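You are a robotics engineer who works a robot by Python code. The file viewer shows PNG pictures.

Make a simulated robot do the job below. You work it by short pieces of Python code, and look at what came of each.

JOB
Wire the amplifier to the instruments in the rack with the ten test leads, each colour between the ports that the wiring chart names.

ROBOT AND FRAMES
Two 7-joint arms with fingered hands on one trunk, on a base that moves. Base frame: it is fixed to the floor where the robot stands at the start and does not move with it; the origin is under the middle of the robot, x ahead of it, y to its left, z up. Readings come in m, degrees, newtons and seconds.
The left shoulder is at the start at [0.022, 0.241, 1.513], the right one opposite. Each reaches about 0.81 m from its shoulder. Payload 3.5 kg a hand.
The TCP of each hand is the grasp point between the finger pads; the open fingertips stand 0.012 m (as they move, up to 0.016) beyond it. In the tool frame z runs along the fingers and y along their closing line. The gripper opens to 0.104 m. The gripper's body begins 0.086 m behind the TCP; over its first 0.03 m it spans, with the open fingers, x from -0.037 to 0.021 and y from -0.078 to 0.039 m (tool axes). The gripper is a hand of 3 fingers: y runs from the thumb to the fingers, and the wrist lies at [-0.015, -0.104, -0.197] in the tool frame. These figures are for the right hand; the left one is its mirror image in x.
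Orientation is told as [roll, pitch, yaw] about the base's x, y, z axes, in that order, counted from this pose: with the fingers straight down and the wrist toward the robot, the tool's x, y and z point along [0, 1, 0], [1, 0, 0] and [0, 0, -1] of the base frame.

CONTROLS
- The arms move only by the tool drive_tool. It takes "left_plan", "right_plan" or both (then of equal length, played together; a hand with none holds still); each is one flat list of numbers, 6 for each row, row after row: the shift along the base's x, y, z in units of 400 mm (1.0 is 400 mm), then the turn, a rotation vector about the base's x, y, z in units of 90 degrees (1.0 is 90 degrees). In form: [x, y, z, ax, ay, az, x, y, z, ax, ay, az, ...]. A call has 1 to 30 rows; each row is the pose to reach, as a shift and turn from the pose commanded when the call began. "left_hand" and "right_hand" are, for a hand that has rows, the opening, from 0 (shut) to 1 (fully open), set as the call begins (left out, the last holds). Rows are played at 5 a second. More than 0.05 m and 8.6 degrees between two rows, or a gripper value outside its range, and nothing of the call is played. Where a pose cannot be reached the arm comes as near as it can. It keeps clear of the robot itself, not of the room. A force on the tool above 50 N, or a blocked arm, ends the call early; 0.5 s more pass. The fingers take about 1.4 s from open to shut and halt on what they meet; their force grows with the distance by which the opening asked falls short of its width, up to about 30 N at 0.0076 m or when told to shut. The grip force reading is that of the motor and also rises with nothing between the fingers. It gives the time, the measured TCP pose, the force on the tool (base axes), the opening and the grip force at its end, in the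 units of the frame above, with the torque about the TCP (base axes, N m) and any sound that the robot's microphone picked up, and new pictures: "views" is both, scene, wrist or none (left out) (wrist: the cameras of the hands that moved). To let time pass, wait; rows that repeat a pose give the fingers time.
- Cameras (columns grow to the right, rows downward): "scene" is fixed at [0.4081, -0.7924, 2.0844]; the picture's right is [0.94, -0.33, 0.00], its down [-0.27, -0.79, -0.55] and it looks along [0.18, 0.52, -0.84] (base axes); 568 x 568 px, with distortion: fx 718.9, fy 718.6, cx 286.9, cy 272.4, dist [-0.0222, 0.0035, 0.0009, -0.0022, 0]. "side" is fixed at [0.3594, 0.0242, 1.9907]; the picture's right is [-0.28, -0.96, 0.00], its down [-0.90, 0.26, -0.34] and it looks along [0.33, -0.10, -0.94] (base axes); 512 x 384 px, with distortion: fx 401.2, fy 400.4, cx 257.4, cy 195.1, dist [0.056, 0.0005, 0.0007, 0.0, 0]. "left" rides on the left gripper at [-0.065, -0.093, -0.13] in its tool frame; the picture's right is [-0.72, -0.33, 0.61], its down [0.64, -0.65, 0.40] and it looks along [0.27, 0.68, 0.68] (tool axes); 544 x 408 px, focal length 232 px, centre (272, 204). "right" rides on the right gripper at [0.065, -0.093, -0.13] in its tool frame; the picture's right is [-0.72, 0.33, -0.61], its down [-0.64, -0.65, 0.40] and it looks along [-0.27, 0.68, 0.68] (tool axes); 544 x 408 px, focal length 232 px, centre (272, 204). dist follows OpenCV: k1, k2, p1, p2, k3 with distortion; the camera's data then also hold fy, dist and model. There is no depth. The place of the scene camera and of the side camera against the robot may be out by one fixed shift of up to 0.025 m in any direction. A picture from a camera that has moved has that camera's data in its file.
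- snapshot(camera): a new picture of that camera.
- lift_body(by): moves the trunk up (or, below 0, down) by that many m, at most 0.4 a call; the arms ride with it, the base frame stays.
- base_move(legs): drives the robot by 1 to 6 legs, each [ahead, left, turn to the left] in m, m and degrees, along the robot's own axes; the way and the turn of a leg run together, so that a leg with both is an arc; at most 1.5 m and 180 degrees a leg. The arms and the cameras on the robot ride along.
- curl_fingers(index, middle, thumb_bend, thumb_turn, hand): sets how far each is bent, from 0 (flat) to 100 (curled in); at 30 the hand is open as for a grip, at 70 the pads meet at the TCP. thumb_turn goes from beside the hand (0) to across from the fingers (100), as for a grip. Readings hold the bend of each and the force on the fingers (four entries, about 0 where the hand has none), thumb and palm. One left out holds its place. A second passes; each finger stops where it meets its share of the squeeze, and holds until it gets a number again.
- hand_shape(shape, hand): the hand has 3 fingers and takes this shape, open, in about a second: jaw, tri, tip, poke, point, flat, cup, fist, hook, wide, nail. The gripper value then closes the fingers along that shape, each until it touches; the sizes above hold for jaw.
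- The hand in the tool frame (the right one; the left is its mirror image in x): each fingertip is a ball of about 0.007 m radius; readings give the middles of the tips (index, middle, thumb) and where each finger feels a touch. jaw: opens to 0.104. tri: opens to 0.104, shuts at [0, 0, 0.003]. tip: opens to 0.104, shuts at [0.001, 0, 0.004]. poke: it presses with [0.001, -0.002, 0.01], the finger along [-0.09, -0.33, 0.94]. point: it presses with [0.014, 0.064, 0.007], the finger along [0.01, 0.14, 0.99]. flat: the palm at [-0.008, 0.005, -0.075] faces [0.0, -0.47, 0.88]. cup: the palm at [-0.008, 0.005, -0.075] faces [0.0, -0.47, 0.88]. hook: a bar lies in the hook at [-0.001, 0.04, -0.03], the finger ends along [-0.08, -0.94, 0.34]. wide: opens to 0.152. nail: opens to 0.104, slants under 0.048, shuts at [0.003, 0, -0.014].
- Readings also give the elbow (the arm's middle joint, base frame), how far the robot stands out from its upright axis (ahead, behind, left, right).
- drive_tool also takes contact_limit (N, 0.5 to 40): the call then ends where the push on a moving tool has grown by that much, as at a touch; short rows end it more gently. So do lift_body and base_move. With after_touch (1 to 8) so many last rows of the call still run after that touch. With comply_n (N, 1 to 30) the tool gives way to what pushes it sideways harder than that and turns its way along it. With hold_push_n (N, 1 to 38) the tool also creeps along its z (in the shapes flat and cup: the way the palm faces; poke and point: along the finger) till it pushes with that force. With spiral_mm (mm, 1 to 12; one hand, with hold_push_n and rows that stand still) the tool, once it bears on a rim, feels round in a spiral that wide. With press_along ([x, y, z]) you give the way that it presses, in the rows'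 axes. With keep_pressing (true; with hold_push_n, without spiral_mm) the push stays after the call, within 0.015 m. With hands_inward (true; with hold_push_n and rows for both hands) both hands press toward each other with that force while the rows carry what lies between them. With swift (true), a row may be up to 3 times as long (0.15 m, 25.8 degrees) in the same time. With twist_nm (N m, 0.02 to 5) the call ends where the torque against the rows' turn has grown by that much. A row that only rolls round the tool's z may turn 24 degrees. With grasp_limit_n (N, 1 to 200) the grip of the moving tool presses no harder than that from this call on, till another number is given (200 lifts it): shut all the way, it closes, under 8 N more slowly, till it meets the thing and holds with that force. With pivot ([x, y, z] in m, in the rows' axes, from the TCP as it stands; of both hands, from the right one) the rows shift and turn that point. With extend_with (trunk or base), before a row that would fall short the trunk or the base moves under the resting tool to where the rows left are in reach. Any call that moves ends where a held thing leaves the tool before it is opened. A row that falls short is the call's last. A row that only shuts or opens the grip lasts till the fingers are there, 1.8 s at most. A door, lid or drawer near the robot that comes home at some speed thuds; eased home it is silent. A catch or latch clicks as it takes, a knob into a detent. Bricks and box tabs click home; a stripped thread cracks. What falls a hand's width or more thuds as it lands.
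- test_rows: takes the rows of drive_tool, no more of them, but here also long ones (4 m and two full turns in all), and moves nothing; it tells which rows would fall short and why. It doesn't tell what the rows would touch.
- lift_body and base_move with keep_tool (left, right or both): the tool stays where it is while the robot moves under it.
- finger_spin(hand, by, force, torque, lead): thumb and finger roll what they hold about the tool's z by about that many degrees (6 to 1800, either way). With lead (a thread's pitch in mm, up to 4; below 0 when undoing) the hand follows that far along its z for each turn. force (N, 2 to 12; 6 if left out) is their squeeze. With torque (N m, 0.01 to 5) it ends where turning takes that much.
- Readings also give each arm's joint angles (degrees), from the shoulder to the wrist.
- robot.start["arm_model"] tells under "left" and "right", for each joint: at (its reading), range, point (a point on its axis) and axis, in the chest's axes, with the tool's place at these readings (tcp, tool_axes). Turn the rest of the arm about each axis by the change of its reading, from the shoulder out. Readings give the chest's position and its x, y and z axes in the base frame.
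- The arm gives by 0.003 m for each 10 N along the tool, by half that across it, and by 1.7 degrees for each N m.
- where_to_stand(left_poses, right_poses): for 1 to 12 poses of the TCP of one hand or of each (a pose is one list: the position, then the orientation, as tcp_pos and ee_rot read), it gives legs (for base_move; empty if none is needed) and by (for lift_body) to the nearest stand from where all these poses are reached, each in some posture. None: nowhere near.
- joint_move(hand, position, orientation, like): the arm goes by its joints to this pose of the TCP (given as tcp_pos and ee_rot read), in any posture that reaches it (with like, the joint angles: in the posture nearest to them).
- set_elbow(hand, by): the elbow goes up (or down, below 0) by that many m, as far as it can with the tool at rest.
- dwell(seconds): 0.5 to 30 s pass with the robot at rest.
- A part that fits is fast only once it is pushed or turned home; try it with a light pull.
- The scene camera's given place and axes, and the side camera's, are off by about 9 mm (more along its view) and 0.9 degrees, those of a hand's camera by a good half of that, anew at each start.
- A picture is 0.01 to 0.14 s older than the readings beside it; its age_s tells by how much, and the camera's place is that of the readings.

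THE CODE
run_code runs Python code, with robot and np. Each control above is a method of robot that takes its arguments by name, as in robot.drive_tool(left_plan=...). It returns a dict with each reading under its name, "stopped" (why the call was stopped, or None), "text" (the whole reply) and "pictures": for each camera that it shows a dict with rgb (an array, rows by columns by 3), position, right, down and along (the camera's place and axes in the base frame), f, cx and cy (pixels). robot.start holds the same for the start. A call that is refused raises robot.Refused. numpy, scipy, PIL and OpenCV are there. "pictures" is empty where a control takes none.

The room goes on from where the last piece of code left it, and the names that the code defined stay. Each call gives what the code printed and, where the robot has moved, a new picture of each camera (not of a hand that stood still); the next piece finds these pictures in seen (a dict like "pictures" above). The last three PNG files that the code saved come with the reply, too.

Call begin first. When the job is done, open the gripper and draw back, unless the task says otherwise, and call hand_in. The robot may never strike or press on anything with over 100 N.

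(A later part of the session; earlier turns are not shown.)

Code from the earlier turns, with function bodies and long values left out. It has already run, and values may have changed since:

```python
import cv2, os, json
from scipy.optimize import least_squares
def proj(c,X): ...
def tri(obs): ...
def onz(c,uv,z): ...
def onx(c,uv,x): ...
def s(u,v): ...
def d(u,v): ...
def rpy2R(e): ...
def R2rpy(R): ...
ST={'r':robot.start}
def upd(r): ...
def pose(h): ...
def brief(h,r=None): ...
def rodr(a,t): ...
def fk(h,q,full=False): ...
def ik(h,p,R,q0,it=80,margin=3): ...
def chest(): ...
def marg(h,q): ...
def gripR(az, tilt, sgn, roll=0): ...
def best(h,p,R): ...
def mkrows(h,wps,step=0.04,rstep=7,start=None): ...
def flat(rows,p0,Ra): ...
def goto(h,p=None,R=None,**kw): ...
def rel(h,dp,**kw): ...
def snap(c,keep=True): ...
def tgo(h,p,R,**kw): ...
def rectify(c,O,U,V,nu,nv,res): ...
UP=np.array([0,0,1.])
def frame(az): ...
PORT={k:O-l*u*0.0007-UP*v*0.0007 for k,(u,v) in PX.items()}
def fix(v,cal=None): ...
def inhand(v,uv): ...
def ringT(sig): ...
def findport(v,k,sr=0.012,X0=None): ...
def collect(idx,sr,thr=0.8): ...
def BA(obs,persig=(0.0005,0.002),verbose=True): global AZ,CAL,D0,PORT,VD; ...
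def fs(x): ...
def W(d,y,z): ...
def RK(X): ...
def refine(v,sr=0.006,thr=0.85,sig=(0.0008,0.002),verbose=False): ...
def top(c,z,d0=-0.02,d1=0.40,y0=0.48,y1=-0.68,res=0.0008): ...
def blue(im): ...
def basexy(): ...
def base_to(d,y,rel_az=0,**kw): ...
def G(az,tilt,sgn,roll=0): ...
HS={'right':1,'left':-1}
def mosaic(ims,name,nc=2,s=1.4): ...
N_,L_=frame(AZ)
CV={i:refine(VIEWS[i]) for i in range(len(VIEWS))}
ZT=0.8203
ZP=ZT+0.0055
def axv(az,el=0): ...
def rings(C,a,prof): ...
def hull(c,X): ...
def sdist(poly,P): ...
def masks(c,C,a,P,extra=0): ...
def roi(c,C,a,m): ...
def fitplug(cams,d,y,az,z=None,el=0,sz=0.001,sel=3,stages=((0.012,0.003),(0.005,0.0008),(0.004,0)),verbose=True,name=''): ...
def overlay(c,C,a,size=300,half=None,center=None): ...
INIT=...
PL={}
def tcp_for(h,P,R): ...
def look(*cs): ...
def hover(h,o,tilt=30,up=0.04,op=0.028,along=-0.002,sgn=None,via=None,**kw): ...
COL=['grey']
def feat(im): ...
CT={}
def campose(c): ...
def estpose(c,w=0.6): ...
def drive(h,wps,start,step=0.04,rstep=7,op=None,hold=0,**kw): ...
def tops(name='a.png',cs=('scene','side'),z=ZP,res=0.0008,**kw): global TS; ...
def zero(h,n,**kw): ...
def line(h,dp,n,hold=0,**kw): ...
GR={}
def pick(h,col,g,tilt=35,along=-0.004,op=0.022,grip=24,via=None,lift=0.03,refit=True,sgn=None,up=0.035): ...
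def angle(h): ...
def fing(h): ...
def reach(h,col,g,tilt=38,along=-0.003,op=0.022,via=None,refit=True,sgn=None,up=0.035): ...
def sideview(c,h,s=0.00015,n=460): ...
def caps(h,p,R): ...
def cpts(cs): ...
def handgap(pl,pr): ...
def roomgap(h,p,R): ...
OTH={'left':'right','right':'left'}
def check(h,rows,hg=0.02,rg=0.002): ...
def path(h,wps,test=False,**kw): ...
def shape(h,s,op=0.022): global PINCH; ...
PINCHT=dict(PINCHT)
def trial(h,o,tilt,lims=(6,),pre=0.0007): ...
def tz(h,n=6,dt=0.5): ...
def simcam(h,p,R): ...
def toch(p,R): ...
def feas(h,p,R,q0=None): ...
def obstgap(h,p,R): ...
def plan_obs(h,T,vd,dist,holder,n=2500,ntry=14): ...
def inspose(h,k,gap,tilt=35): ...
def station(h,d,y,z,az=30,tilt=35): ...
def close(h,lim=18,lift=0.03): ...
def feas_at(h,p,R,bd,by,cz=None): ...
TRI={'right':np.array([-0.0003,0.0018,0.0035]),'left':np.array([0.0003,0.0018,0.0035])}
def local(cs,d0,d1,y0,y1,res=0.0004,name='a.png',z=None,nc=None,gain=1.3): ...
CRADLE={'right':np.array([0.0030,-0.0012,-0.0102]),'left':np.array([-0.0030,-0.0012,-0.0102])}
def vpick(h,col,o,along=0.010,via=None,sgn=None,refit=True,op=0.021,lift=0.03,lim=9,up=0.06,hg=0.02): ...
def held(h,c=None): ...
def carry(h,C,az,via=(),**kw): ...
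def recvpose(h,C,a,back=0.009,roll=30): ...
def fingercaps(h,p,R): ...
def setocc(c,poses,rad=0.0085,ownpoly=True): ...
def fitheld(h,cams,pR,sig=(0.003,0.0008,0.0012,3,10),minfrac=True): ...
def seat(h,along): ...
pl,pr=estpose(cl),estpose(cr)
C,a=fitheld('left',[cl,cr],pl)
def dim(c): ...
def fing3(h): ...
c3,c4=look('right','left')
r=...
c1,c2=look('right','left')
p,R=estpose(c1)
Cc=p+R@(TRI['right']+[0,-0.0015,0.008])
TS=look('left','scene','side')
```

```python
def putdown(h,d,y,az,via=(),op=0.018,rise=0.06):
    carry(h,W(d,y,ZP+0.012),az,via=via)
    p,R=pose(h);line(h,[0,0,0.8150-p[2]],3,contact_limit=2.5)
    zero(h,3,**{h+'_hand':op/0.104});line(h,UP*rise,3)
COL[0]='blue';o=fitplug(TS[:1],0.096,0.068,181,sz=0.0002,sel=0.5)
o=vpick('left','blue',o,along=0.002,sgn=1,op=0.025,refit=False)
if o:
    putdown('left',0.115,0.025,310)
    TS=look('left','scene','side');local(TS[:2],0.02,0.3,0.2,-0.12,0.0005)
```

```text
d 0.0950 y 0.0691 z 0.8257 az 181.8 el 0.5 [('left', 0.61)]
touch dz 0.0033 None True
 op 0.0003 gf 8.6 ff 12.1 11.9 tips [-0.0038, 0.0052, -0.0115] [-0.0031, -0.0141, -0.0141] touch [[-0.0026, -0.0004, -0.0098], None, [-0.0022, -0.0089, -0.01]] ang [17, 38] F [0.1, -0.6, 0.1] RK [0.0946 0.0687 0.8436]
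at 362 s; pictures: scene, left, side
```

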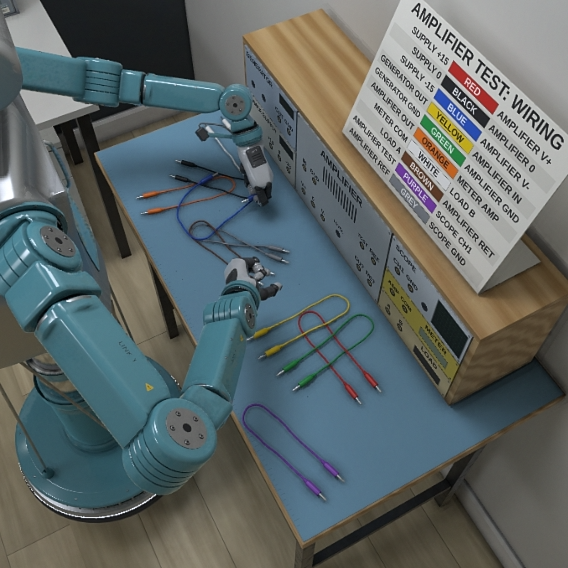

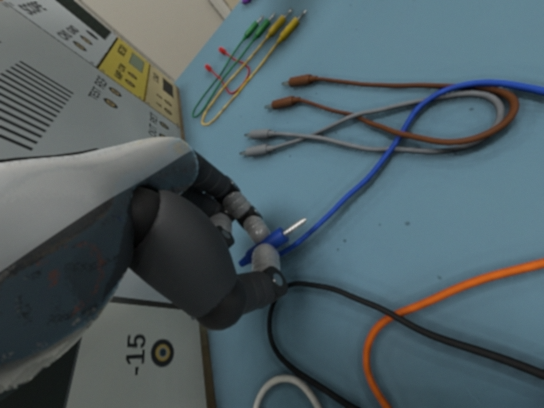

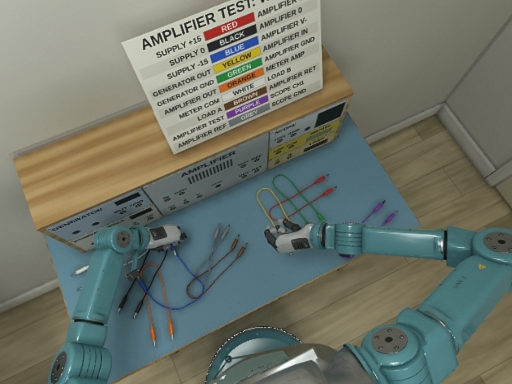

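```python
def holding(h):
    f=ST['r'][h+'_finger forces'];return f[0]>0.8 and f[4]>0.8
def vpick(h,col,o,along=0.010,via=None,sgn=None,refit=True,op=0.021,lift=0.024,lim=8,up=0.06,hg=0.02,maxdz=0.0035):
    COL[0]=col;sgn=sgn or HS[h];shape(h,'nail')
    if not isinstance(o,dict):o=dict(C=W(o[0],o[1],ZP),a=axv(o[2]),d=o[0],y=o[1],az=o[2],z=ZP)
    def tgt(o):
        R=G(o['az'],0,sgn);P=o['C']+along*axv(o['az']);P[2]=ZT+0.0035
        return P-R@CRADLE[h],R
    p,R=tgt(o);wps=(via or [])+[(p+UP*up,R)]
    t=path(h,wps+[(p,R)],test=True)['text']
    if not t.startswith('every row'):raise RuntimeError('TEST '+t)
    path(h,wps,op=op/0.104,hg=hg);c=look(h)[0];o2=o
    if refit:
        setocc(c,{h:estpose(c)})
        o2=fitplug([c],o['d'],o['y'],o['az'],z=o['z'] if o['z']>ZP+0.002 else None,sz=0.0002,sel=0.5,stages=((0.007,0.0015),(0.004,0)))
        if o2 is None or np.linalg.norm(o2['C']-o['C'])>0.005 or o2['q'][0][1]<0.45:
            mosaic([overlay(c,o['C'],o['a'],400),overlay(c,(o2 or o)['C'],(o2 or o)['a'],400)],'p.png',2,1);raise RuntimeError('fit doubtful')
    p,R=tgt(o2);drive(h,[(p+UP*0.005,R)],estpose(c),step=0.02)
    r=line(h,[0,0,-0.011],11,contact_limit=2.0);dz=pose(h)[0][2]-0.8127;print('touch dz %.4f'%dz,r.get(h+'_touch'),bool(r['stopped']))
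    if dz>maxdz:mosaic([overlay(look(h)[0],o2['C'],o2['a'],400)],'p.png',1,1);raise RuntimeError('stopped high')
    line(h,[0,0,-0.001],1)
    zero(h,5,**{h+'_hand':0},grasp_limit_n=lim)
    r=line(h,[0,0,lift],max(2,int(lift/0.008)));fing(h)
    if not holding(h):raise RuntimeError('not holding')
    a=R.T@axv(o2['az']);GR[h]=dict(col=col,sgn=sgn,a=a,C=CRADLE[h]-along*a,s=along)
    return o2
def carry(h,C,az,via=(),**kw):
    g=GR[h];wps=[]
    for Cc,aa in list(via)+[(C,az)]:
        R=G(aa,0,g['sgn']);wps.append((Cc-R@g['C'],R))
    t=path(h,wps,test=True)['text']
    if not t.startswith('every row'):raise RuntimeError(t)
    r=path(h,wps,**{'step':0.025,**kw});fing(h)
    if r['stopped'] or not holding(h):raise RuntimeError('carry failed')
a=np.array([-1.,0,0]);GR['left']=dict(col='blue',sgn=1,a=a,C=CRADLE['left']-0.002*a,s=0.002)
print(G(181,0,1).T@axv(181))
putdown('left',0.115,0.025,305)
TS=look('left','scene','side');local(TS[:2],0.02,0.3,0.2,-0.12,0.0005)
```

```text
[-1. -0.  0.]
 op 0.0003 gf 9.0 ff 11.7 11.8 tips [-0.0038, 0.0052, -0.0115] [-0.0031, -0.0141, -0.0141] touch [[-0.002, 0.0, -0.0098], None, [-0.0017, -0.0089, -0.0091]] ang [18, 44] F [0.0, 0.2, 0.3] RK [0.1127 0.0271 0.8279]
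at 371 s; pictures: scene, left, side, a.png
```

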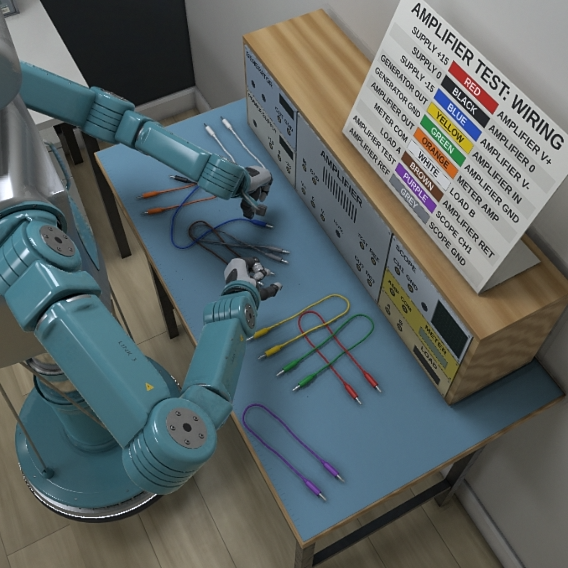

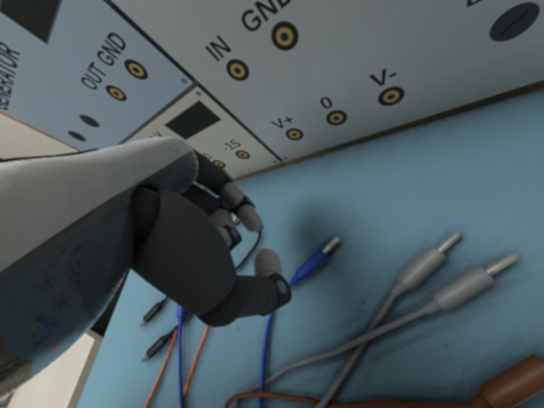

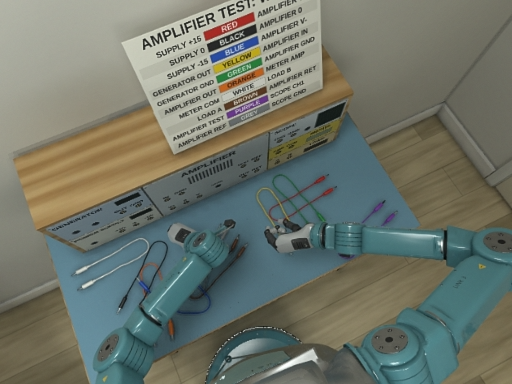

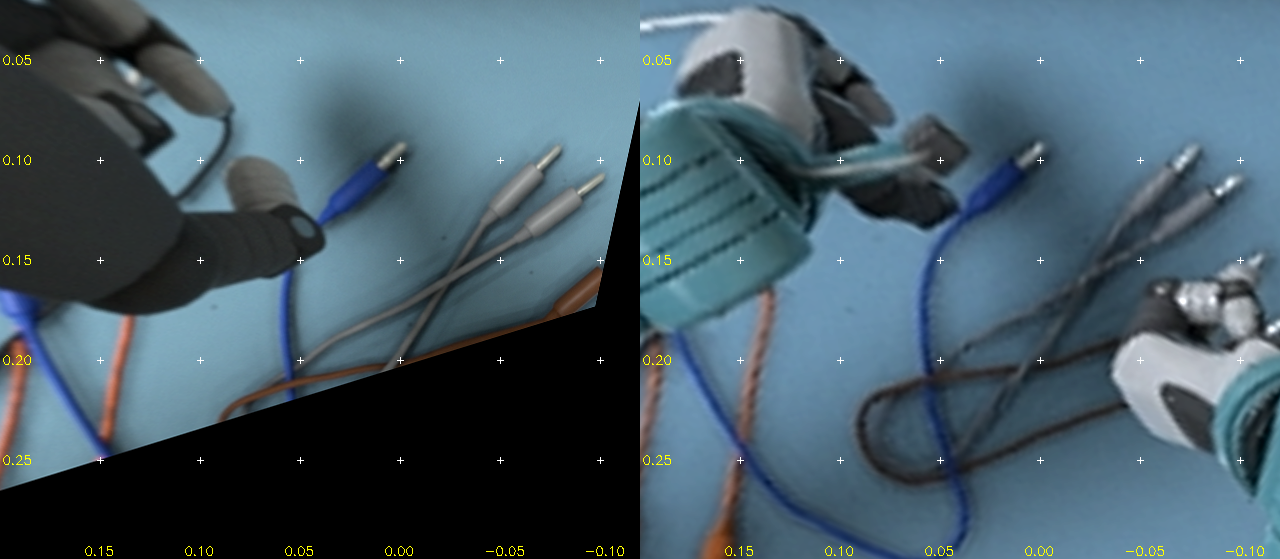

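```python
COL[0]='blue';o=fitplug(TS[:2],0.113,0.022,-48,sz=0.0002,sel=0.5)
goto('left',W(0.16,0.17,0.96),G(0,50,-1));shape('left','tip',0.024)
TILT=50
def recvpose(h,C,a,back=0.009):
    az=np.degrees(np.arctan2(a@L_,a@N_));R=G(az,TILT,HS[h]);return C-a*back-R@PINCHT[h],R
def avgtouch(h,n=3):
    o=[]
    for i in range(n):
        r=upd(robot.dwell(seconds=0.5)) if i else ST['r'];t=r.get(h+'_touch')
        if t and t[0] and t[2]:o.append(np.r_[t[0],t[2],r[h+'_fingertips'][0],r[h+'_fingertips'][2]])
    return np.mean(o,0).reshape(4,3) if o else None
def offer(g,d,y,z,az,via=(),back=0.0095):
    h=OTH[g];carry(g,W(d,y,z),az,via=via);seat(g,GR[g]['s'])
    C,a=held(g);p,R=recvpose(h,C,a,back)
    path(h,[(p-R[:,2]*0.06,R),(p-R[:,2]*0.03,R)],hg=0.005,op=0.024/0.104)
    cg,ch=look(g,h);pg,ph=estpose(cg),estpose(ch)
    for c in(cg,ch):setocc(c,{g:pg,h:ph})
    C,a=fitheld(g,[cg,ch] if GR[g]['col'] not in('grey','white','black') else [cg],pg)
    ims=[overlay(c,C,a,350) for c in(cg,ch)]
    p,R=recvpose(h,C,a,back)
    r=drive(h,[(p-R[:,2]*0.015,R),(p,R)],ph,step=0.008,contact_limit=3.0)
    if r['stopped']:print(r['stopped'])
    r=zero(h,5,**{h+'_hand':0},grasp_limit_n=10);fing(h);fing(g)
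    t=avgtouch(h);ar=R.T@a;up_t=R.T@UP
    if t is not None:
        off=((t[0]+t[1])/2-(t[2]+t[3])/2)@up_t;print('contact above ball centres mm %.1f'%(off*1000),np.round(t*1000,1).tolist())
        m=(t[0]+t[1])/2;GR[h]=dict(col=GR[g]['col'],sgn=HS[h],a=ar,C=m+ar*back,s=-back)
    cg,ch=look(g,h);mosaic(ims+[overlay(c,C,a,350) for c in(cg,ch)],'a.png',4,1)
    return off if t is not None else None
o=vpick('right','blue',o)
off=offer('right',0.11,0.0,0.885,-20)
```

```text
d 0.1141 y 0.0221 z 0.8258 az -47.6 el -0.2 [('left', 0.95), ('scene', 0.87)]
 d 0.1131 y 0.0216 z 0.8258 az -47.1 el 0.1 [('right', 0.85)]
touch dz 0.0010 [[0.0062, 0.0129, -0.0066], None, None] True
 op 0.006 gf 8.4 ff 5.8 5.5 tips [0.0044, 0.0082, -0.0141] [0.0017, -0.0116, -0.0159] touch [[0.0029, 0.003, -0.0134], None, [0.0034, -0.0058, -0.0137]] ang [8, 21] F [-0.1, -1.3, 0.7] RK [0.1034 0.0127 0.8369]  
 op 0.0059 gf 7.7 ff 5.6 5.3 tips [0.0044, 0.0082, -0.0141] [0.0017, -0.0116, -0.0159] touch [[0.0035, 0.0033, -0.0122], None, [0.0026, -0.0067, -0.0143]] ang [21, 18] F [-0.2, 0.6, -0.5] RK [ 0.0974 -0.0036  0.8742]  
held fit [ 0.3  1.1 -0.1  2.5  6.4] [('right', 0.81), ('left', 0.67)]
 op 0.0068 gf 4.4 ff 3.4 4.1 tips [-0.0008, 0.0094, 0.0034] [-0.0001, -0.0107, 0.0033] touch [[-0.0018, 0.0053, 0.0054], None, [-0.0009, -0.0046, 0.0041]] ang [26, 7] F [0.03, -0.04, 0.02] RK [0.1195 0.0044 0.8876]  
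 op 0.0055 gf 7.9 ff 6.0 5.2 tips [0.0044, 0.0082, -0.0141] [0.0043, -0.0111, -0.0147] touch [[0.0016, 0.0027, -0.011], None, [0.0028, -0.0062, -0.0119]] ang [29, 30] F [-0.11, -0.12, -0.08] RK [ 0.0973 -0.0037  0.8741]  
contact above ball centres mm -2.0 [[-2.1, 4.7, 5.1], [-1.7, -4.6, 4.3], [-0.8, 9.4, 3.4], [-0.1, -10.7, 3.3]]
at 404 s; pictures: scene, right, left, side, a.png
```

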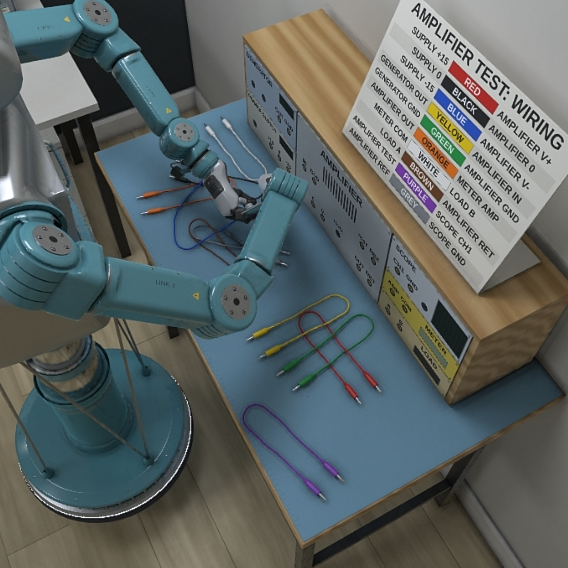

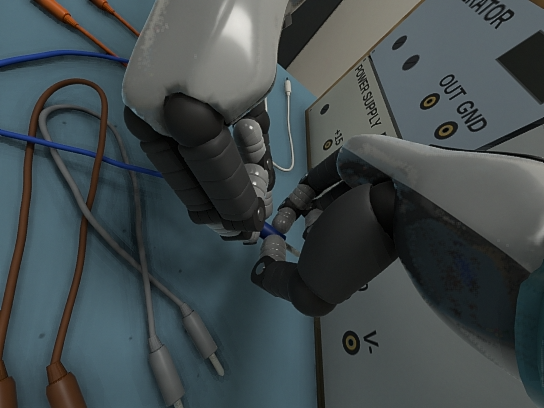

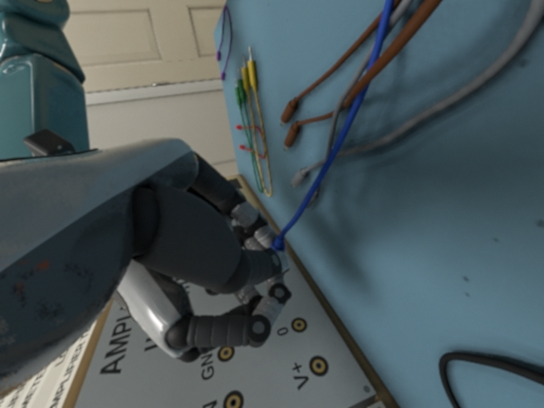

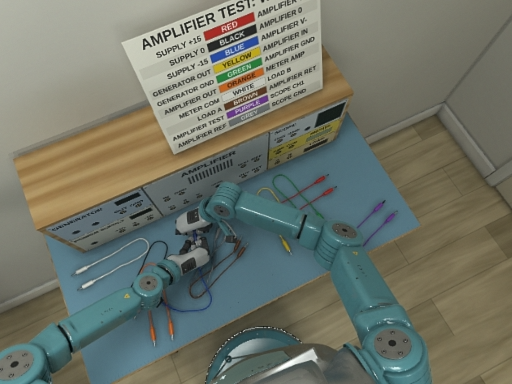

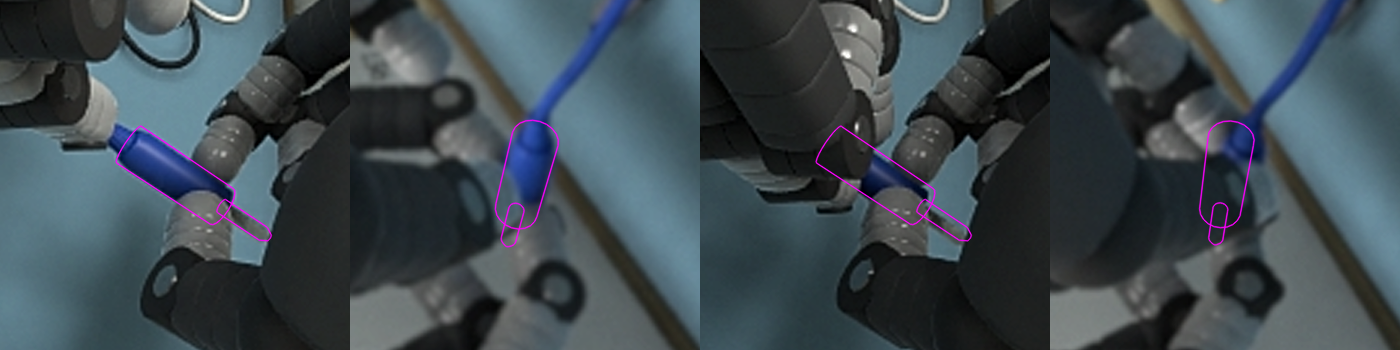

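```python
def regrip(h,dz,lim=10,dax=0.0):
    p,R=pose(h);g=GR[h];a=R@g['a']
    zero(h,2,**{h+'_hand':0.017/0.104});line(h,UP*dz+a*dax,1)
    zero(h,4,**{h+'_hand':0},grasp_limit_n=lim);fing(h)
    t=avgtouch(h)
    if t is None:return None
    off=((t[0]+t[1])/2-(t[2]+t[3])/2)@(R.T@UP);print('contact above ball centres mm %.1f'%(off*1000),np.round(t*1000,1).tolist())
    g['s']+=dax;g['C']=(t[0]+t[1])/2-g['a']*g['s'];return off
off=regrip('left',-0.004);fing('right')
cg,ch=look('right','left');C,a=held('left',ch);mosaic([overlay(c,C,a,400) for c in(cg,ch)],'a.png',2,1)
```

```text
op 0.0073 gf 10.4 ff 8.5 8.4 tips [-0.0011, 0.0105, 0.0033] [-0.0006, -0.0106, 0.0028] touch [[0.0007, 0.0066, 0.0029], None, [-0.0008, -0.0052, 0.0044]] ang [-6, 17] F [0.42, -0.1, -0.01] RK [0.1208 0.0041 0.8845]  
contact above ball centres mm 0.1 [[0.3, 5.9, 2.8], [-1.0, -4.9, 4.2], [-1.1, 10.5, 3.3], [-0.6, -10.6, 2.8]]
 op 0.0054 gf 8.1 ff 5.5 5.3 tips [0.0044, 0.0082, -0.0141] [0.0015, -0.0103, -0.0164] touch [[0.0028, 0.0035, -0.0119], None, [0.0019, -0.0061, -0.0119]] ang [25, 47] F [-0.8, 0.04, 0.11] RK [ 0.0974 -0.0035  0.8742]
at 409 s; pictures: scene, left, side, a.png
```

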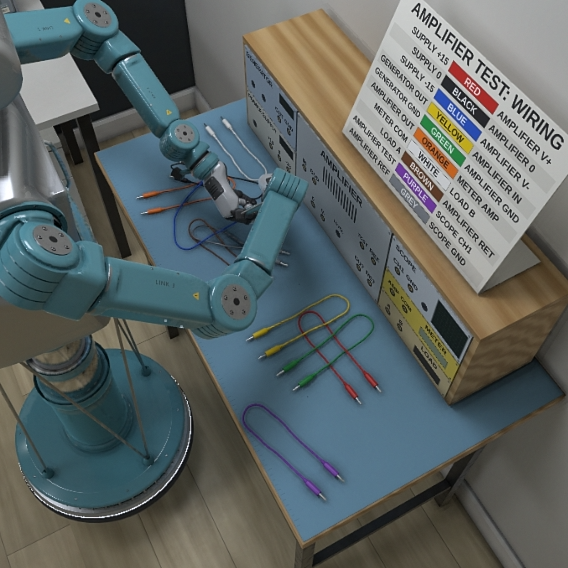

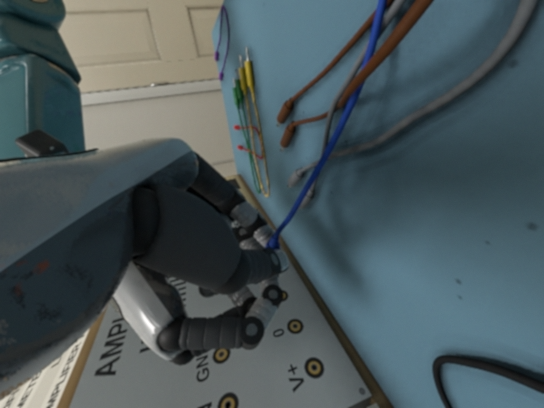

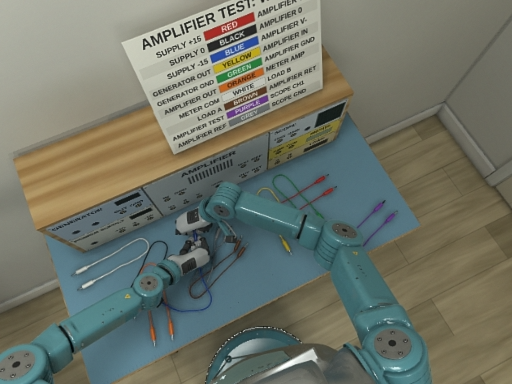

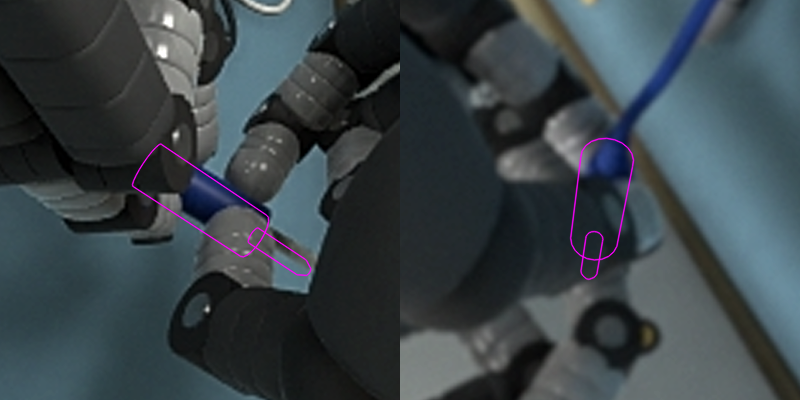

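```python
def release(g):
    h=OTH[g];C,a=held(h)
    zero(g,2,**{g+'_hand':0.021/0.104});line(g,UP*0.032+a*0.006,2);fing(h)
    if not holding(h):raise RuntimeError('lost')
def sideobs(g,T,az=0):
    s=HS[g];R=G(s*5,42,s,s*8);t,Rm=CT[g];return T+np.array(-N_*(-0.0)-s*L_*0.16+UP*0.05)-R@t,R
C,a=held('left');T=C+a*0.018
po,Ro=sideobs('right',T);print(RK(po),handgap(pose('left'),(po,Ro)),obstgap('right',po,Ro),feas('right',po,Ro)[0],proj(simcam('right',po,Ro),T))
```

```text
[-0.029  -0.0536  0.8971] 0.0906334963453472 -0.04167704442278285 39.35527898832317 [241.2081  36.362 ]
at 409 s; pictures: none, as the robot has not moved
```

```python
hp=pose('left')
ob=plan_obs('right',T,(0.15,-1,0.25),0.15,hp,n=5000)
if ob:print(RK(simcam('right',*ob)['position']),RK(T),handgap(hp,ob),obstgap('right',*ob))
```

```text
obs [ 17.76  34.49  18.65   0.16 249.11 174.63] marg 37 [ 0.0426 -0.0175  0.888 ] 180
[ 0.1257 -0.161   0.9225] [ 0.0926 -0.0054  0.8852] 0.03729328933330375 0.024827886810637984
at 409 s; pictures: none, as the robot has not moved
```

```python
release('right');c1=look('right')[0];pg1=estpose(c1)
path('right',[(ob[0]+UP*0.03,ob[1]),ob],hg=0.005);c2,ch=look('right','left');pg2=estpose(c2);ph=estpose(ch);fing('left')
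setocc(c1,{'right':pg1,'left':ph});setocc(c2,{'right':pg2,'left':ph});setocc(ch,{'right':pg2,'left':ph})
C,a=fitheld('left',[c1,c2,ch],ph,sig=(0.003,0.001,0.001,4,12))
print(RK(C+a*0.031),'az',np.degrees(np.arctan2(a@L_,a@N_)),'el',np.degrees(np.arcsin(a[2])))
mosaic([overlay(c,C,a,450,half=0.03*232/np.linalg.norm(C-c['position']),center=C+a*0.01) for c in(c1,c2,ch)],'a.png',3,1)
```

```text
op 0.0073 gf 9.9 ff 8.4 8.5 tips [-0.0011, 0.0105, 0.0033] [-0.0006, -0.0106, 0.0028] touch [[-0.0003, 0.0057, 0.0024], None, [-0.001, -0.0047, 0.0037]] ang [-11, 9] F [0.2, -0.7, -0.5] RK [0.121  0.0043 0.8845]  
 op 0.0073 gf 10.2 ff 8.5 8.4 tips [-0.0011, 0.0105, 0.0033] [-0.0006, -0.0106, 0.0028] touch [[0.0, 0.0058, 0.0034], None, [-0.001, -0.0049, 0.0031]] ang [1, 3] F [0.0, -0.1, 0.4] RK [0.121  0.0042 0.8847]  
held fit [  0.6   3.3   2.4 -13.2 -11.7] [('right', 0.58), ('right', 0.56), ('left', 0.16)]
[ 0.0801 -0.0035  0.8918] az -4.3351117928672505 el 17.81645213851728
at 414 s; pictures: scene, right, side, a.png
```

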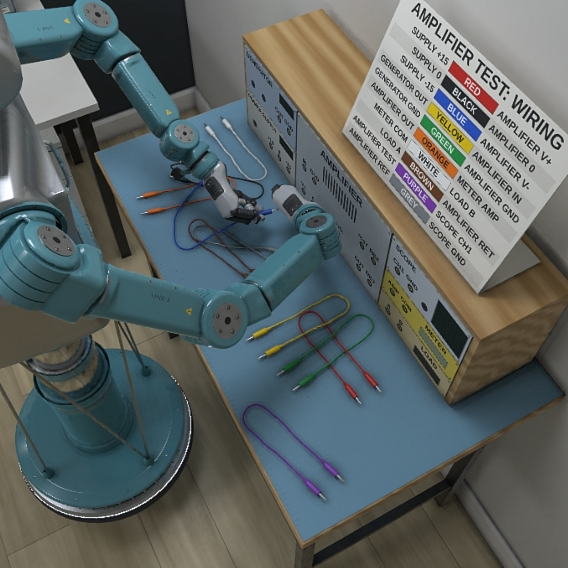

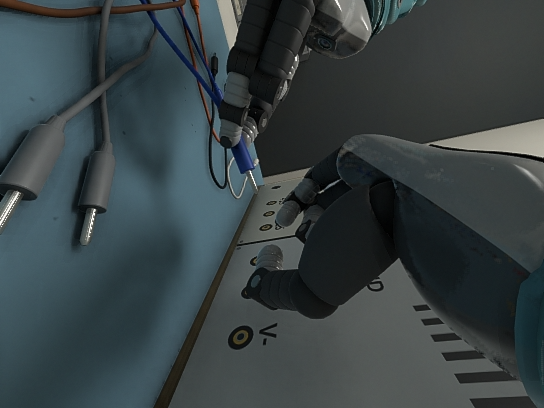

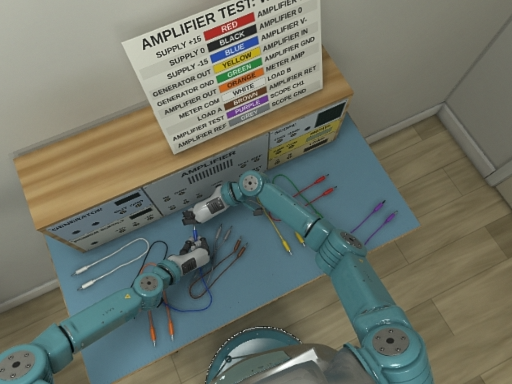

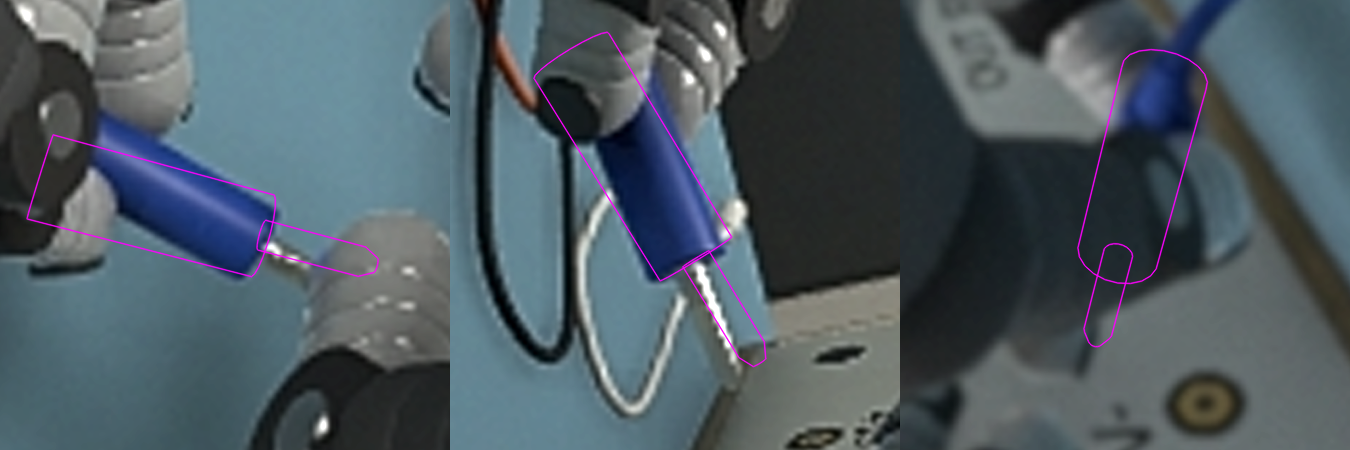

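```python
def chroma(im):
    im=im.astype(np.float32);return im/(im.sum(-1,keepdims=True)+3)
REFC={}
for k in INIT:
    cs=[]
    for c in(CV[2],CV[3]):
        for j in(0,1):
            uv=np.round(proj(c,PL[k,j]['C'])).astype(int);cs.append(c['rgb'][uv[1],uv[0]])
    REFC[k]=chroma(np.array(cs)).mean(0)
print({k:np.round(v,2) for k,v in REFC.items()})
BGC=np.array([[.333,.333,.333],[.26,.35,.39],[.24,.35,.41],[.29,.345,.365],[.35,.345,.305]])
def prob(c,col):
    im=c['rgb'].astype(np.float32);f=chroma(im);s=im.sum(-1)
    if col in('grey','white','black'):
        neutral=np.clip((0.085-(f[...,2]-f[...,0]))/0.06+0.0,0,1)*np.clip((0.05-(f[...,0]-f[...,2]))/0.02,0,1)
        return np.clip((120-s)/50+0.5,0,1) if col=='black' else neutral
    bg=np.vstack([BGC]+[REFC[k] for k in REFC if k not in(col,'grey','white','black')])
    dfg=np.linalg.norm(f-REFC[col],axis=-1);dbg=np.min([np.linalg.norm(f-b,axis=-1) for b in bg],0)
    return np.clip((dbg/(dbg+dfg)-0.45)*2.5+0.5,0,1)*(s>25)
def setocc2(c,poses,C,rad=0.0082):
    M=np.zeros(c['rgb'].shape[:2],np.uint8);dC=np.linalg.norm(C-c['position'])
    for h,(p,R) in poses.items():
        for a,b in fingercaps(h,p,R):
            for t in np.linspace(0,1,8):
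                X=a+(b-a)*t;z=(X-c['position'])@c['along']
                if z>0.02 and np.linalg.norm(X-c['position'])<dC+0.004:
                    uv=proj(c,X)
                    if np.abs(uv).max()<2000:cv2.circle(M,(int(round(uv[0]*8)),int(round(uv[1]*8))),int(8*rad*c['f']/z),1,-1,8,3)
    c['occ']=M>0;return c
def fitheld(h,cams,pR,sig=(0.003,0.001,0.001,4,12),picks=()):
    p,R=pR;g=GR[h];a0=R@g['a'];C0=p+R@g['C'];e1=R[:,1]-a0*(a0@R[:,1]);e1/=np.linalg.norm(e1);e2=np.cross(a0,e1)
    s0=g.get('s',0.0);PB=[prob(c,g['col']) for c in cams]
    def mk(x):
        a=a0+e1*np.radians(x[3])+e2*np.radians(x[4]);a/=np.linalg.norm(a)
        return C0+a0*s0+(e1*x[1]+e2*x[2])/1000+a*(x[0]/1000-s0),a
    x=np.zeros(5);sg=np.array(sig)*[1000,1000,1000,1,1]
    for m,ex in((0.010,0.002),(0.005,0.0006),(0.003,0)):
        C,a=mk(x);dat=[]
        for c,pb in zip(cams,PB):
            r=roi(c,C,a,m)
            if r is not None:
                P=r[0];e=ex*c['f']/np.linalg.norm(C-c['position']);pp=cv2.GaussianBlur(pb,(0,0),e) if e>0 else pb
                dat.append((c,P,pp[P[:,1].astype(int),P[:,0].astype(int)],e))
        def f(x,rep=False):
            C,a=mk(x);res=[];q=[]
            for c,P,F,e in dat:
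                b,pn=masks(c,C,a,P,e);er=F-b;res.append(er*30/np.sqrt(len(F)*0.25));q.append((c['cam'],round(float(np.mean(er**2)),3)))
            for c,s,uv in picks:
                res.append((proj(c,C+a*s)-uv)/(0.0003*c['f']/np.linalg.norm(C-c['position'])))
            return q if rep else np.concatenate(res+[x/sg])
        x=least_squares(f,x,x_scale=[1,1,1,3,3],max_nfev=20,ftol=1e-5).x
    C,a=mk(x);print('held fit',np.round(x,1),f(x,True),'tip',RK(C+a*0.031),'az %.1f el %.1f'%(np.degrees(np.arctan2(a@L_,a@N_)),np.degrees(np.arcsin(a[2]))));return C,a
C,a=held('left',ch)
setocc2(c1,{'right':pg1,'left':ph},C);setocc2(c2,{'right':pg2,'left':ph},C);setocc2(ch,{'right':pg2,'left':ph},C)
C,a=fitheld('left',[c1,c2],ph)
def tipview(cs,C,a,name='a.png',size=450):
    mosaic([overlay(c,C,a,size,half=0.03*232/np.linalg.norm(C-c['position']),center=C+a*0.01) for c in cs],name,len(cs),1)
tipview([c1,c2,ch],C,a)
```

```text
{'white': array([0.33, 0.34, 0.33], dtype=float32), 'black': array([0.29, 0.33, 0.35], dtype=float32), 'orange': array([0.52, 0.3 , 0.17], dtype=float32), 'blue': array([0.19, 0.28, 0.52], dtype=float32), 'grey': array([0.31, 0.33, 0.35], dtype=float32), 'brown': array([0.41, 0.32, 0.26], dtype=float32), 'yellow': array([0.46, 0.41, 0.13], dtype=float32), 'green': array([0.2 , 0.5 , 0.29], dtype=float32), 'red': array([0.54, 0.22, 0.22], dtype=float32), 'purple': array([0.33, 0.21, 0.44], dtype=float32)}
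held fit [  0.3   4.8  -0.5 -21.   -1.1] [('right', 0.101), ('right', 0.024)] tip [ 0.0795 -0.      0.8872] az 2.6 el 7.3
at 414 s; pictures: a.png
```

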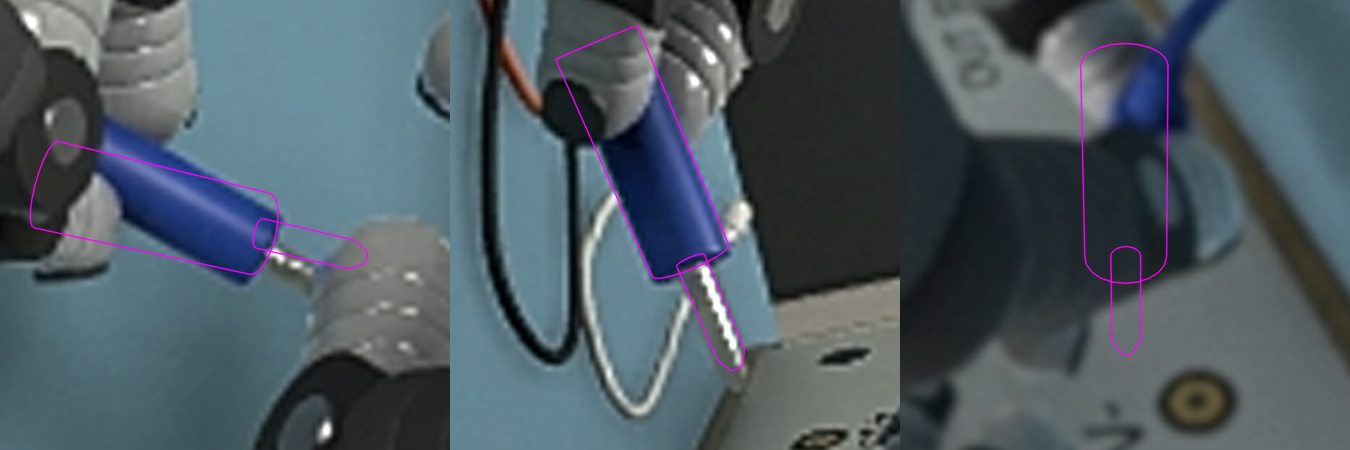

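```python
def probview(c,col):
    d=dict(c);pb=prob(c,col);im=np.stack([pb*200]*3,-1);im[c['occ'],0]+=55;d['rgb']=im.astype(np.uint8);return d
C0,a0=held('left',ch)
mosaic([overlay(x,C0,a0,350,half=0.03*232/np.linalg.norm(C0-x['position']),center=C0+a0*0.01) for c in(c1,c2) for x in(c,probview(c,'blue'))],'a.png',4,1)
```

```text
at 414 s; pictures: a.png
```

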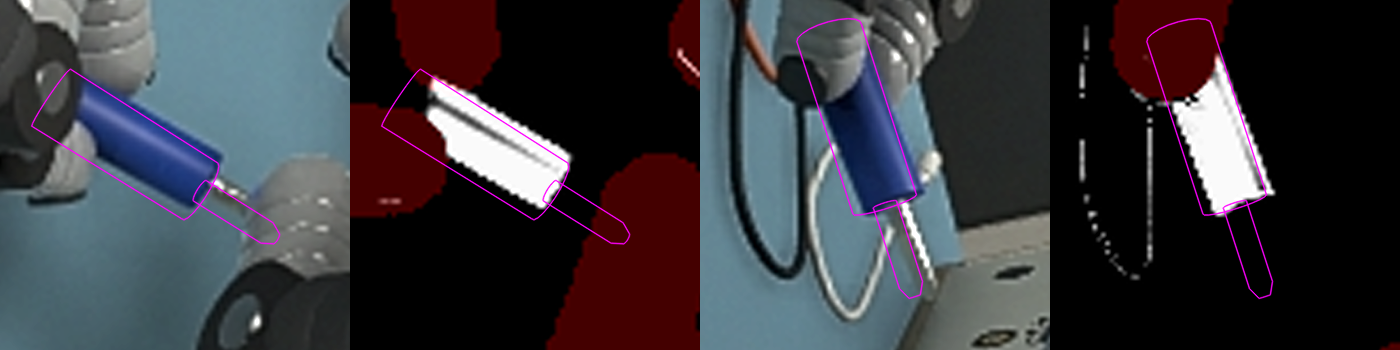

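```python
def roi2(c,C,a,m,front):
    H,Wd=c['rgb'].shape[:2]
    prof=[(0.015+m,0.0055+m),(0.0,0.0055+m)] if front else [(0.001,0.0055+m),(-0.015,0.0055+m),(-0.022-m*0.3,0.003+m)]
    poly=hull(c,rings(C,a,prof));M=np.zeros((H,Wd),np.uint8);cv2.fillConvexPoly(M,np.round(poly).astype(np.int32),1)
    if 'occ' in c:M[c['occ']]=0
    yy,xx=np.nonzero(M);P=np.c_[xx,yy].astype(float)
    if len(P)<30:return None
    u0=proj(c,C+a*(0.001 if front else 0.002));dv=proj(c,C+a*0.01)-proj(c,C);dv/=np.linalg.norm(dv)
    k=((P-u0)@dv>0) if front else ((P-u0)@dv<0)
    return P[k] if k.sum()>30 else None
def fitheld(h,cams,pR,sig=(0.003,0.0012,0.0012,4,10),picks=()):
    p,R=pR;g=GR[h];a0=R@g['a'];C0=p+R@g['C'];e1=R[:,1]-a0*(a0@R[:,1]);e1/=np.linalg.norm(e1);e2=np.cross(a0,e1)
    s0=g.get('s',0.0);PB=[prob(c,g['col']) for c in cams]
    PB=[cv2.morphologyEx(cv2.medianBlur(pb.astype(np.float32),3),cv2.MORPH_CLOSE,cv2.getStructuringElement(cv2.MORPH_ELLIPSE,(5,5))) for pb in PB]
    def mk(x):
        a=a0+e1*np.radians(x[3])+e2*np.radians(x[4]);a/=np.linalg.norm(a)
        return C0+a0*s0+(e1*x[1]+e2*x[2])/1000+a*(x[0]/1000-s0),a
    x=np.zeros(5);sg=np.array(sig)*[1000,1000,1000,1,1]
    for m,ex in((0.008,0.0012),(0.003,0)):
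        C,a=mk(x);dat=[]
        for c,pb in zip(cams,PB):
            P=roi2(c,C,a,m,s0<0)
            if P is not None:
                e=ex*c['f']/np.linalg.norm(C-c['position']);pp=cv2.GaussianBlur(pb,(0,0),e) if e>0 else pb
                dat.append((c,P,pp[P[:,1].astype(int),P[:,0].astype(int)],e))
        def f(x,rep=False):
            C,a=mk(x);res=[];q=[]
            for c,P,F,e in dat:
                b,pn=masks(c,C,a,P,e);er=F-b;res.append(er*16/np.sqrt(len(F)*0.25));q.append((c['cam'],round(float(np.mean(er**2)),3)))
            for c,s,uv in picks:
                res.append((proj(c,C+a*s)-uv)/(0.0003*c['f']/np.linalg.norm(C-c['position'])))
            return q if rep else np.concatenate(res+[x/sg])
        x=least_squares(f,x,x_scale=[1,1,1,3,3],max_nfev=15,ftol=1e-4).x
    C,a=mk(x);print('held fit',np.round(x,1),f(x,True),'tip',RK(C+a*0.031),'az %.1f el %.1f'%(np.degrees(np.arctan2(a@L_,a@N_)),np.degrees(np.arcsin(a[2]))));return C,a
C,a=fitheld('left',[c1,c2],ph);tipview([c1,c2,ch],C,a)
```

```text
held fit [-0.4 -0.7 -0.  -2.2 -2.6] [('right', 0.015), ('right', 0.018)] tip [ 0.0801 -0.0072  0.888 ] az -15.5 el 9.3
at 414 s; pictures: a.png
```

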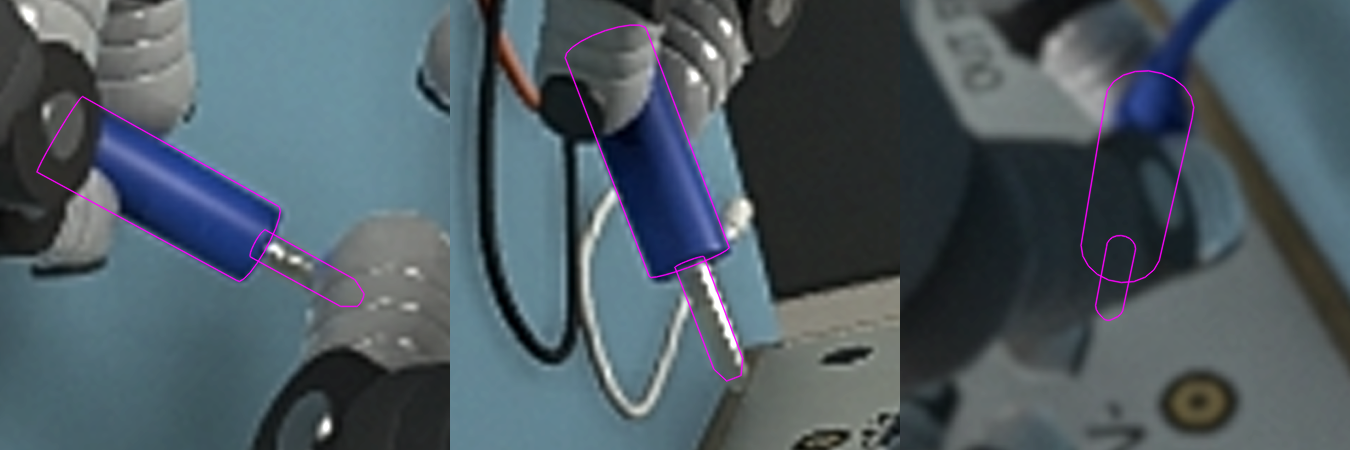

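```python
def commit(h,C,a,pR):
    p,R=pR;g=GR[h];g['a']=R.T@a;g['C']=R.T@(C-p)
def inspose(h,k,gap,roll=0):
    g=GR[h];a=g['a'];y=np.array([0,1.,0]);y=y-a*(a@y);y/=np.linalg.norm(y)
    Rt=np.array([a,y,np.cross(a,y)]).T;yw=rodr(N_,np.radians(roll))@(L_*g['sgn']);Rw=np.array([N_,yw,np.cross(N_,yw)]).T;R=Rw@Rt.T
    return PORT[k]-N_*gap-R@(g['C']+a*0.031),R
commit('left',C,a,ph)
pi,Ri=inspose('left','V-',0.006);print(RK(pi),R2rpy(Ri),roomgap('left',*inspose('left','V-',-0.016)),feas('left',*inspose('left','V-',-0.016))[0])
ob=plan_obs('right',PORT['V-']-N_*0.008,(0.55,-1,0.15),0.17,(pi,Ri),n=6000)
if ob:print(RK(simcam('right',*ob)['position']))
```

```text
[ 0.0481 -0.0556  0.8667] [ 41.113   -0.     -81.9732] 0.020719503386842163 25.13434050268597
obs [ 19.53  73.23  13.97   0.26 171.1  169.27] marg 19 [ 0.0297 -0.1534  0.9604] 21
[ 0.1316 -0.2808  0.9147]
at 414 s; pictures: none, as the robot has not moved
```

```python
p,R=pose('right');path('right',[(p-L_*0.05+UP*0.04,R),ob],hg=0.01)
def lineup(h,k,gap=0.006,via=(),roll=0):
    pi,Ri=inspose(h,k,gap,roll)
    r=path(h,list(via)+[(pi-N_*0.02,Ri),(pi,Ri)],step=0.025,hg=0.01)
    if r['stopped'] or not holding(h):raise RuntimeError('lost on the way')
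    c=look(h)[0];ph=estpose(c,0.75);print('corr',np.round(RK(pi)-RK(ph[0]),4))
    drive(h,[(pi,Ri)],ph);fing(h)
    c=look(h)[0];ph=estpose(c,0.75);C=ph[0]+ph[1]@GR[h]['C'];a=ph[1]@GR[h]['a'];print('tip - port',RK(C+a*0.031)-RK(PORT[k]))
    return C,a,c
C,a,cl=lineup('left','V-');cr=look('right')[0];tipview([cr,cl],C,a)
```

```text
corr [0.0008 0.0005 0.0009]
 op 0.0073 gf 10.3 ff 8.4 8.4 tips [-0.0011, 0.0105, 0.0033] [-0.0006, -0.0106, 0.0028] touch [[0.0001, 0.0049, 0.003], None, [-0.0011, -0.0051, 0.0026]] ang [-3, -2] F [0.2, 1.0, -0.1] RK [ 0.0483 -0.0553  0.8672]  
tip - port [ 0.0064  0.0005 -0.0001]
at 419 s; pictures: scene, right, left, side, a.png
```

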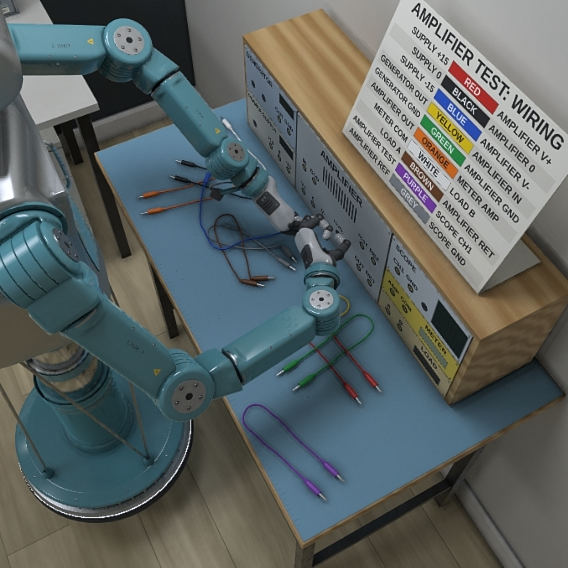

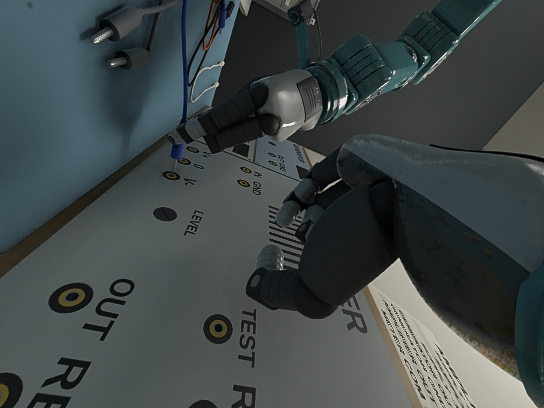

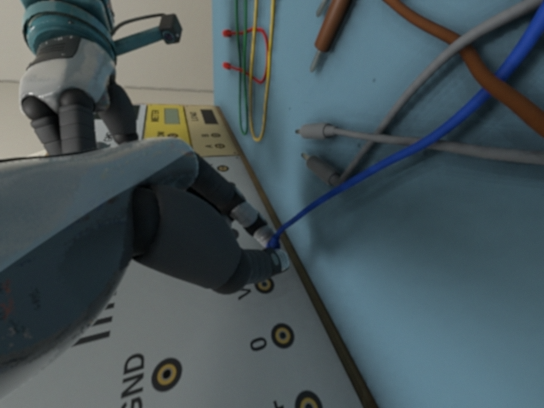

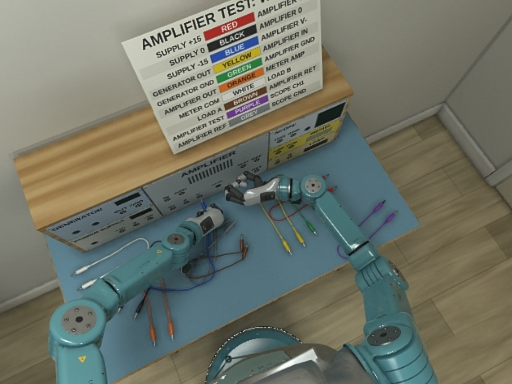

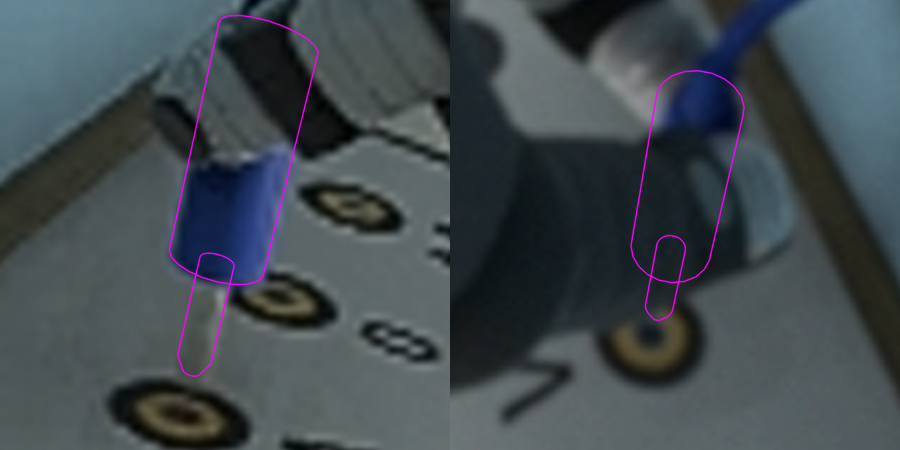

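```python
def depth(h,k):
    C,a=held(h);return RK(C+a*0.031)-RK(PORT[k])
def frc(h):
    r=ST['r'];F=np.array(r.get(h+'_mean force',r[h+'_force']));return np.round([-F@N_,F@L_,F[2]],1)
h='left';r=line(h,N_*0.023,12,contact_limit=3.0);print(depth(h,'V-'),frc(h),r['stopped'],r.get('heard'));fing(h)
cr,cl=look('right','left');C,a=held(h,cl);tipview([cr,cl],C,a)
```

```text
[-0.0058  0.0005 -0.0003] [1.4 0.7 0.3] stopped in row 9 (left hand): the force on the tool changed by as much as was asked; the commanded pose now lies on the row's line, as far along as the tool got None
 op 0.0078 gf 10.3 ff 9.2 9.5 tips [-0.001, 0.0089, 0.0027] [0.0005, -0.0115, 0.0035] touch [[-0.0012, 0.0049, 0.0033], None, [-0.0008, -0.0051, 0.0027]] ang [9, -7] F [-1.5, 0.4, 0.3] RK [ 0.0363 -0.0552  0.8664] stopped in row 9 (left hand): the force on the tool changed by as much as was asked; the commanded pose now lies on the row's line, as far along as the tool got
at 422 s; pictures: scene, left, side, a.png
```

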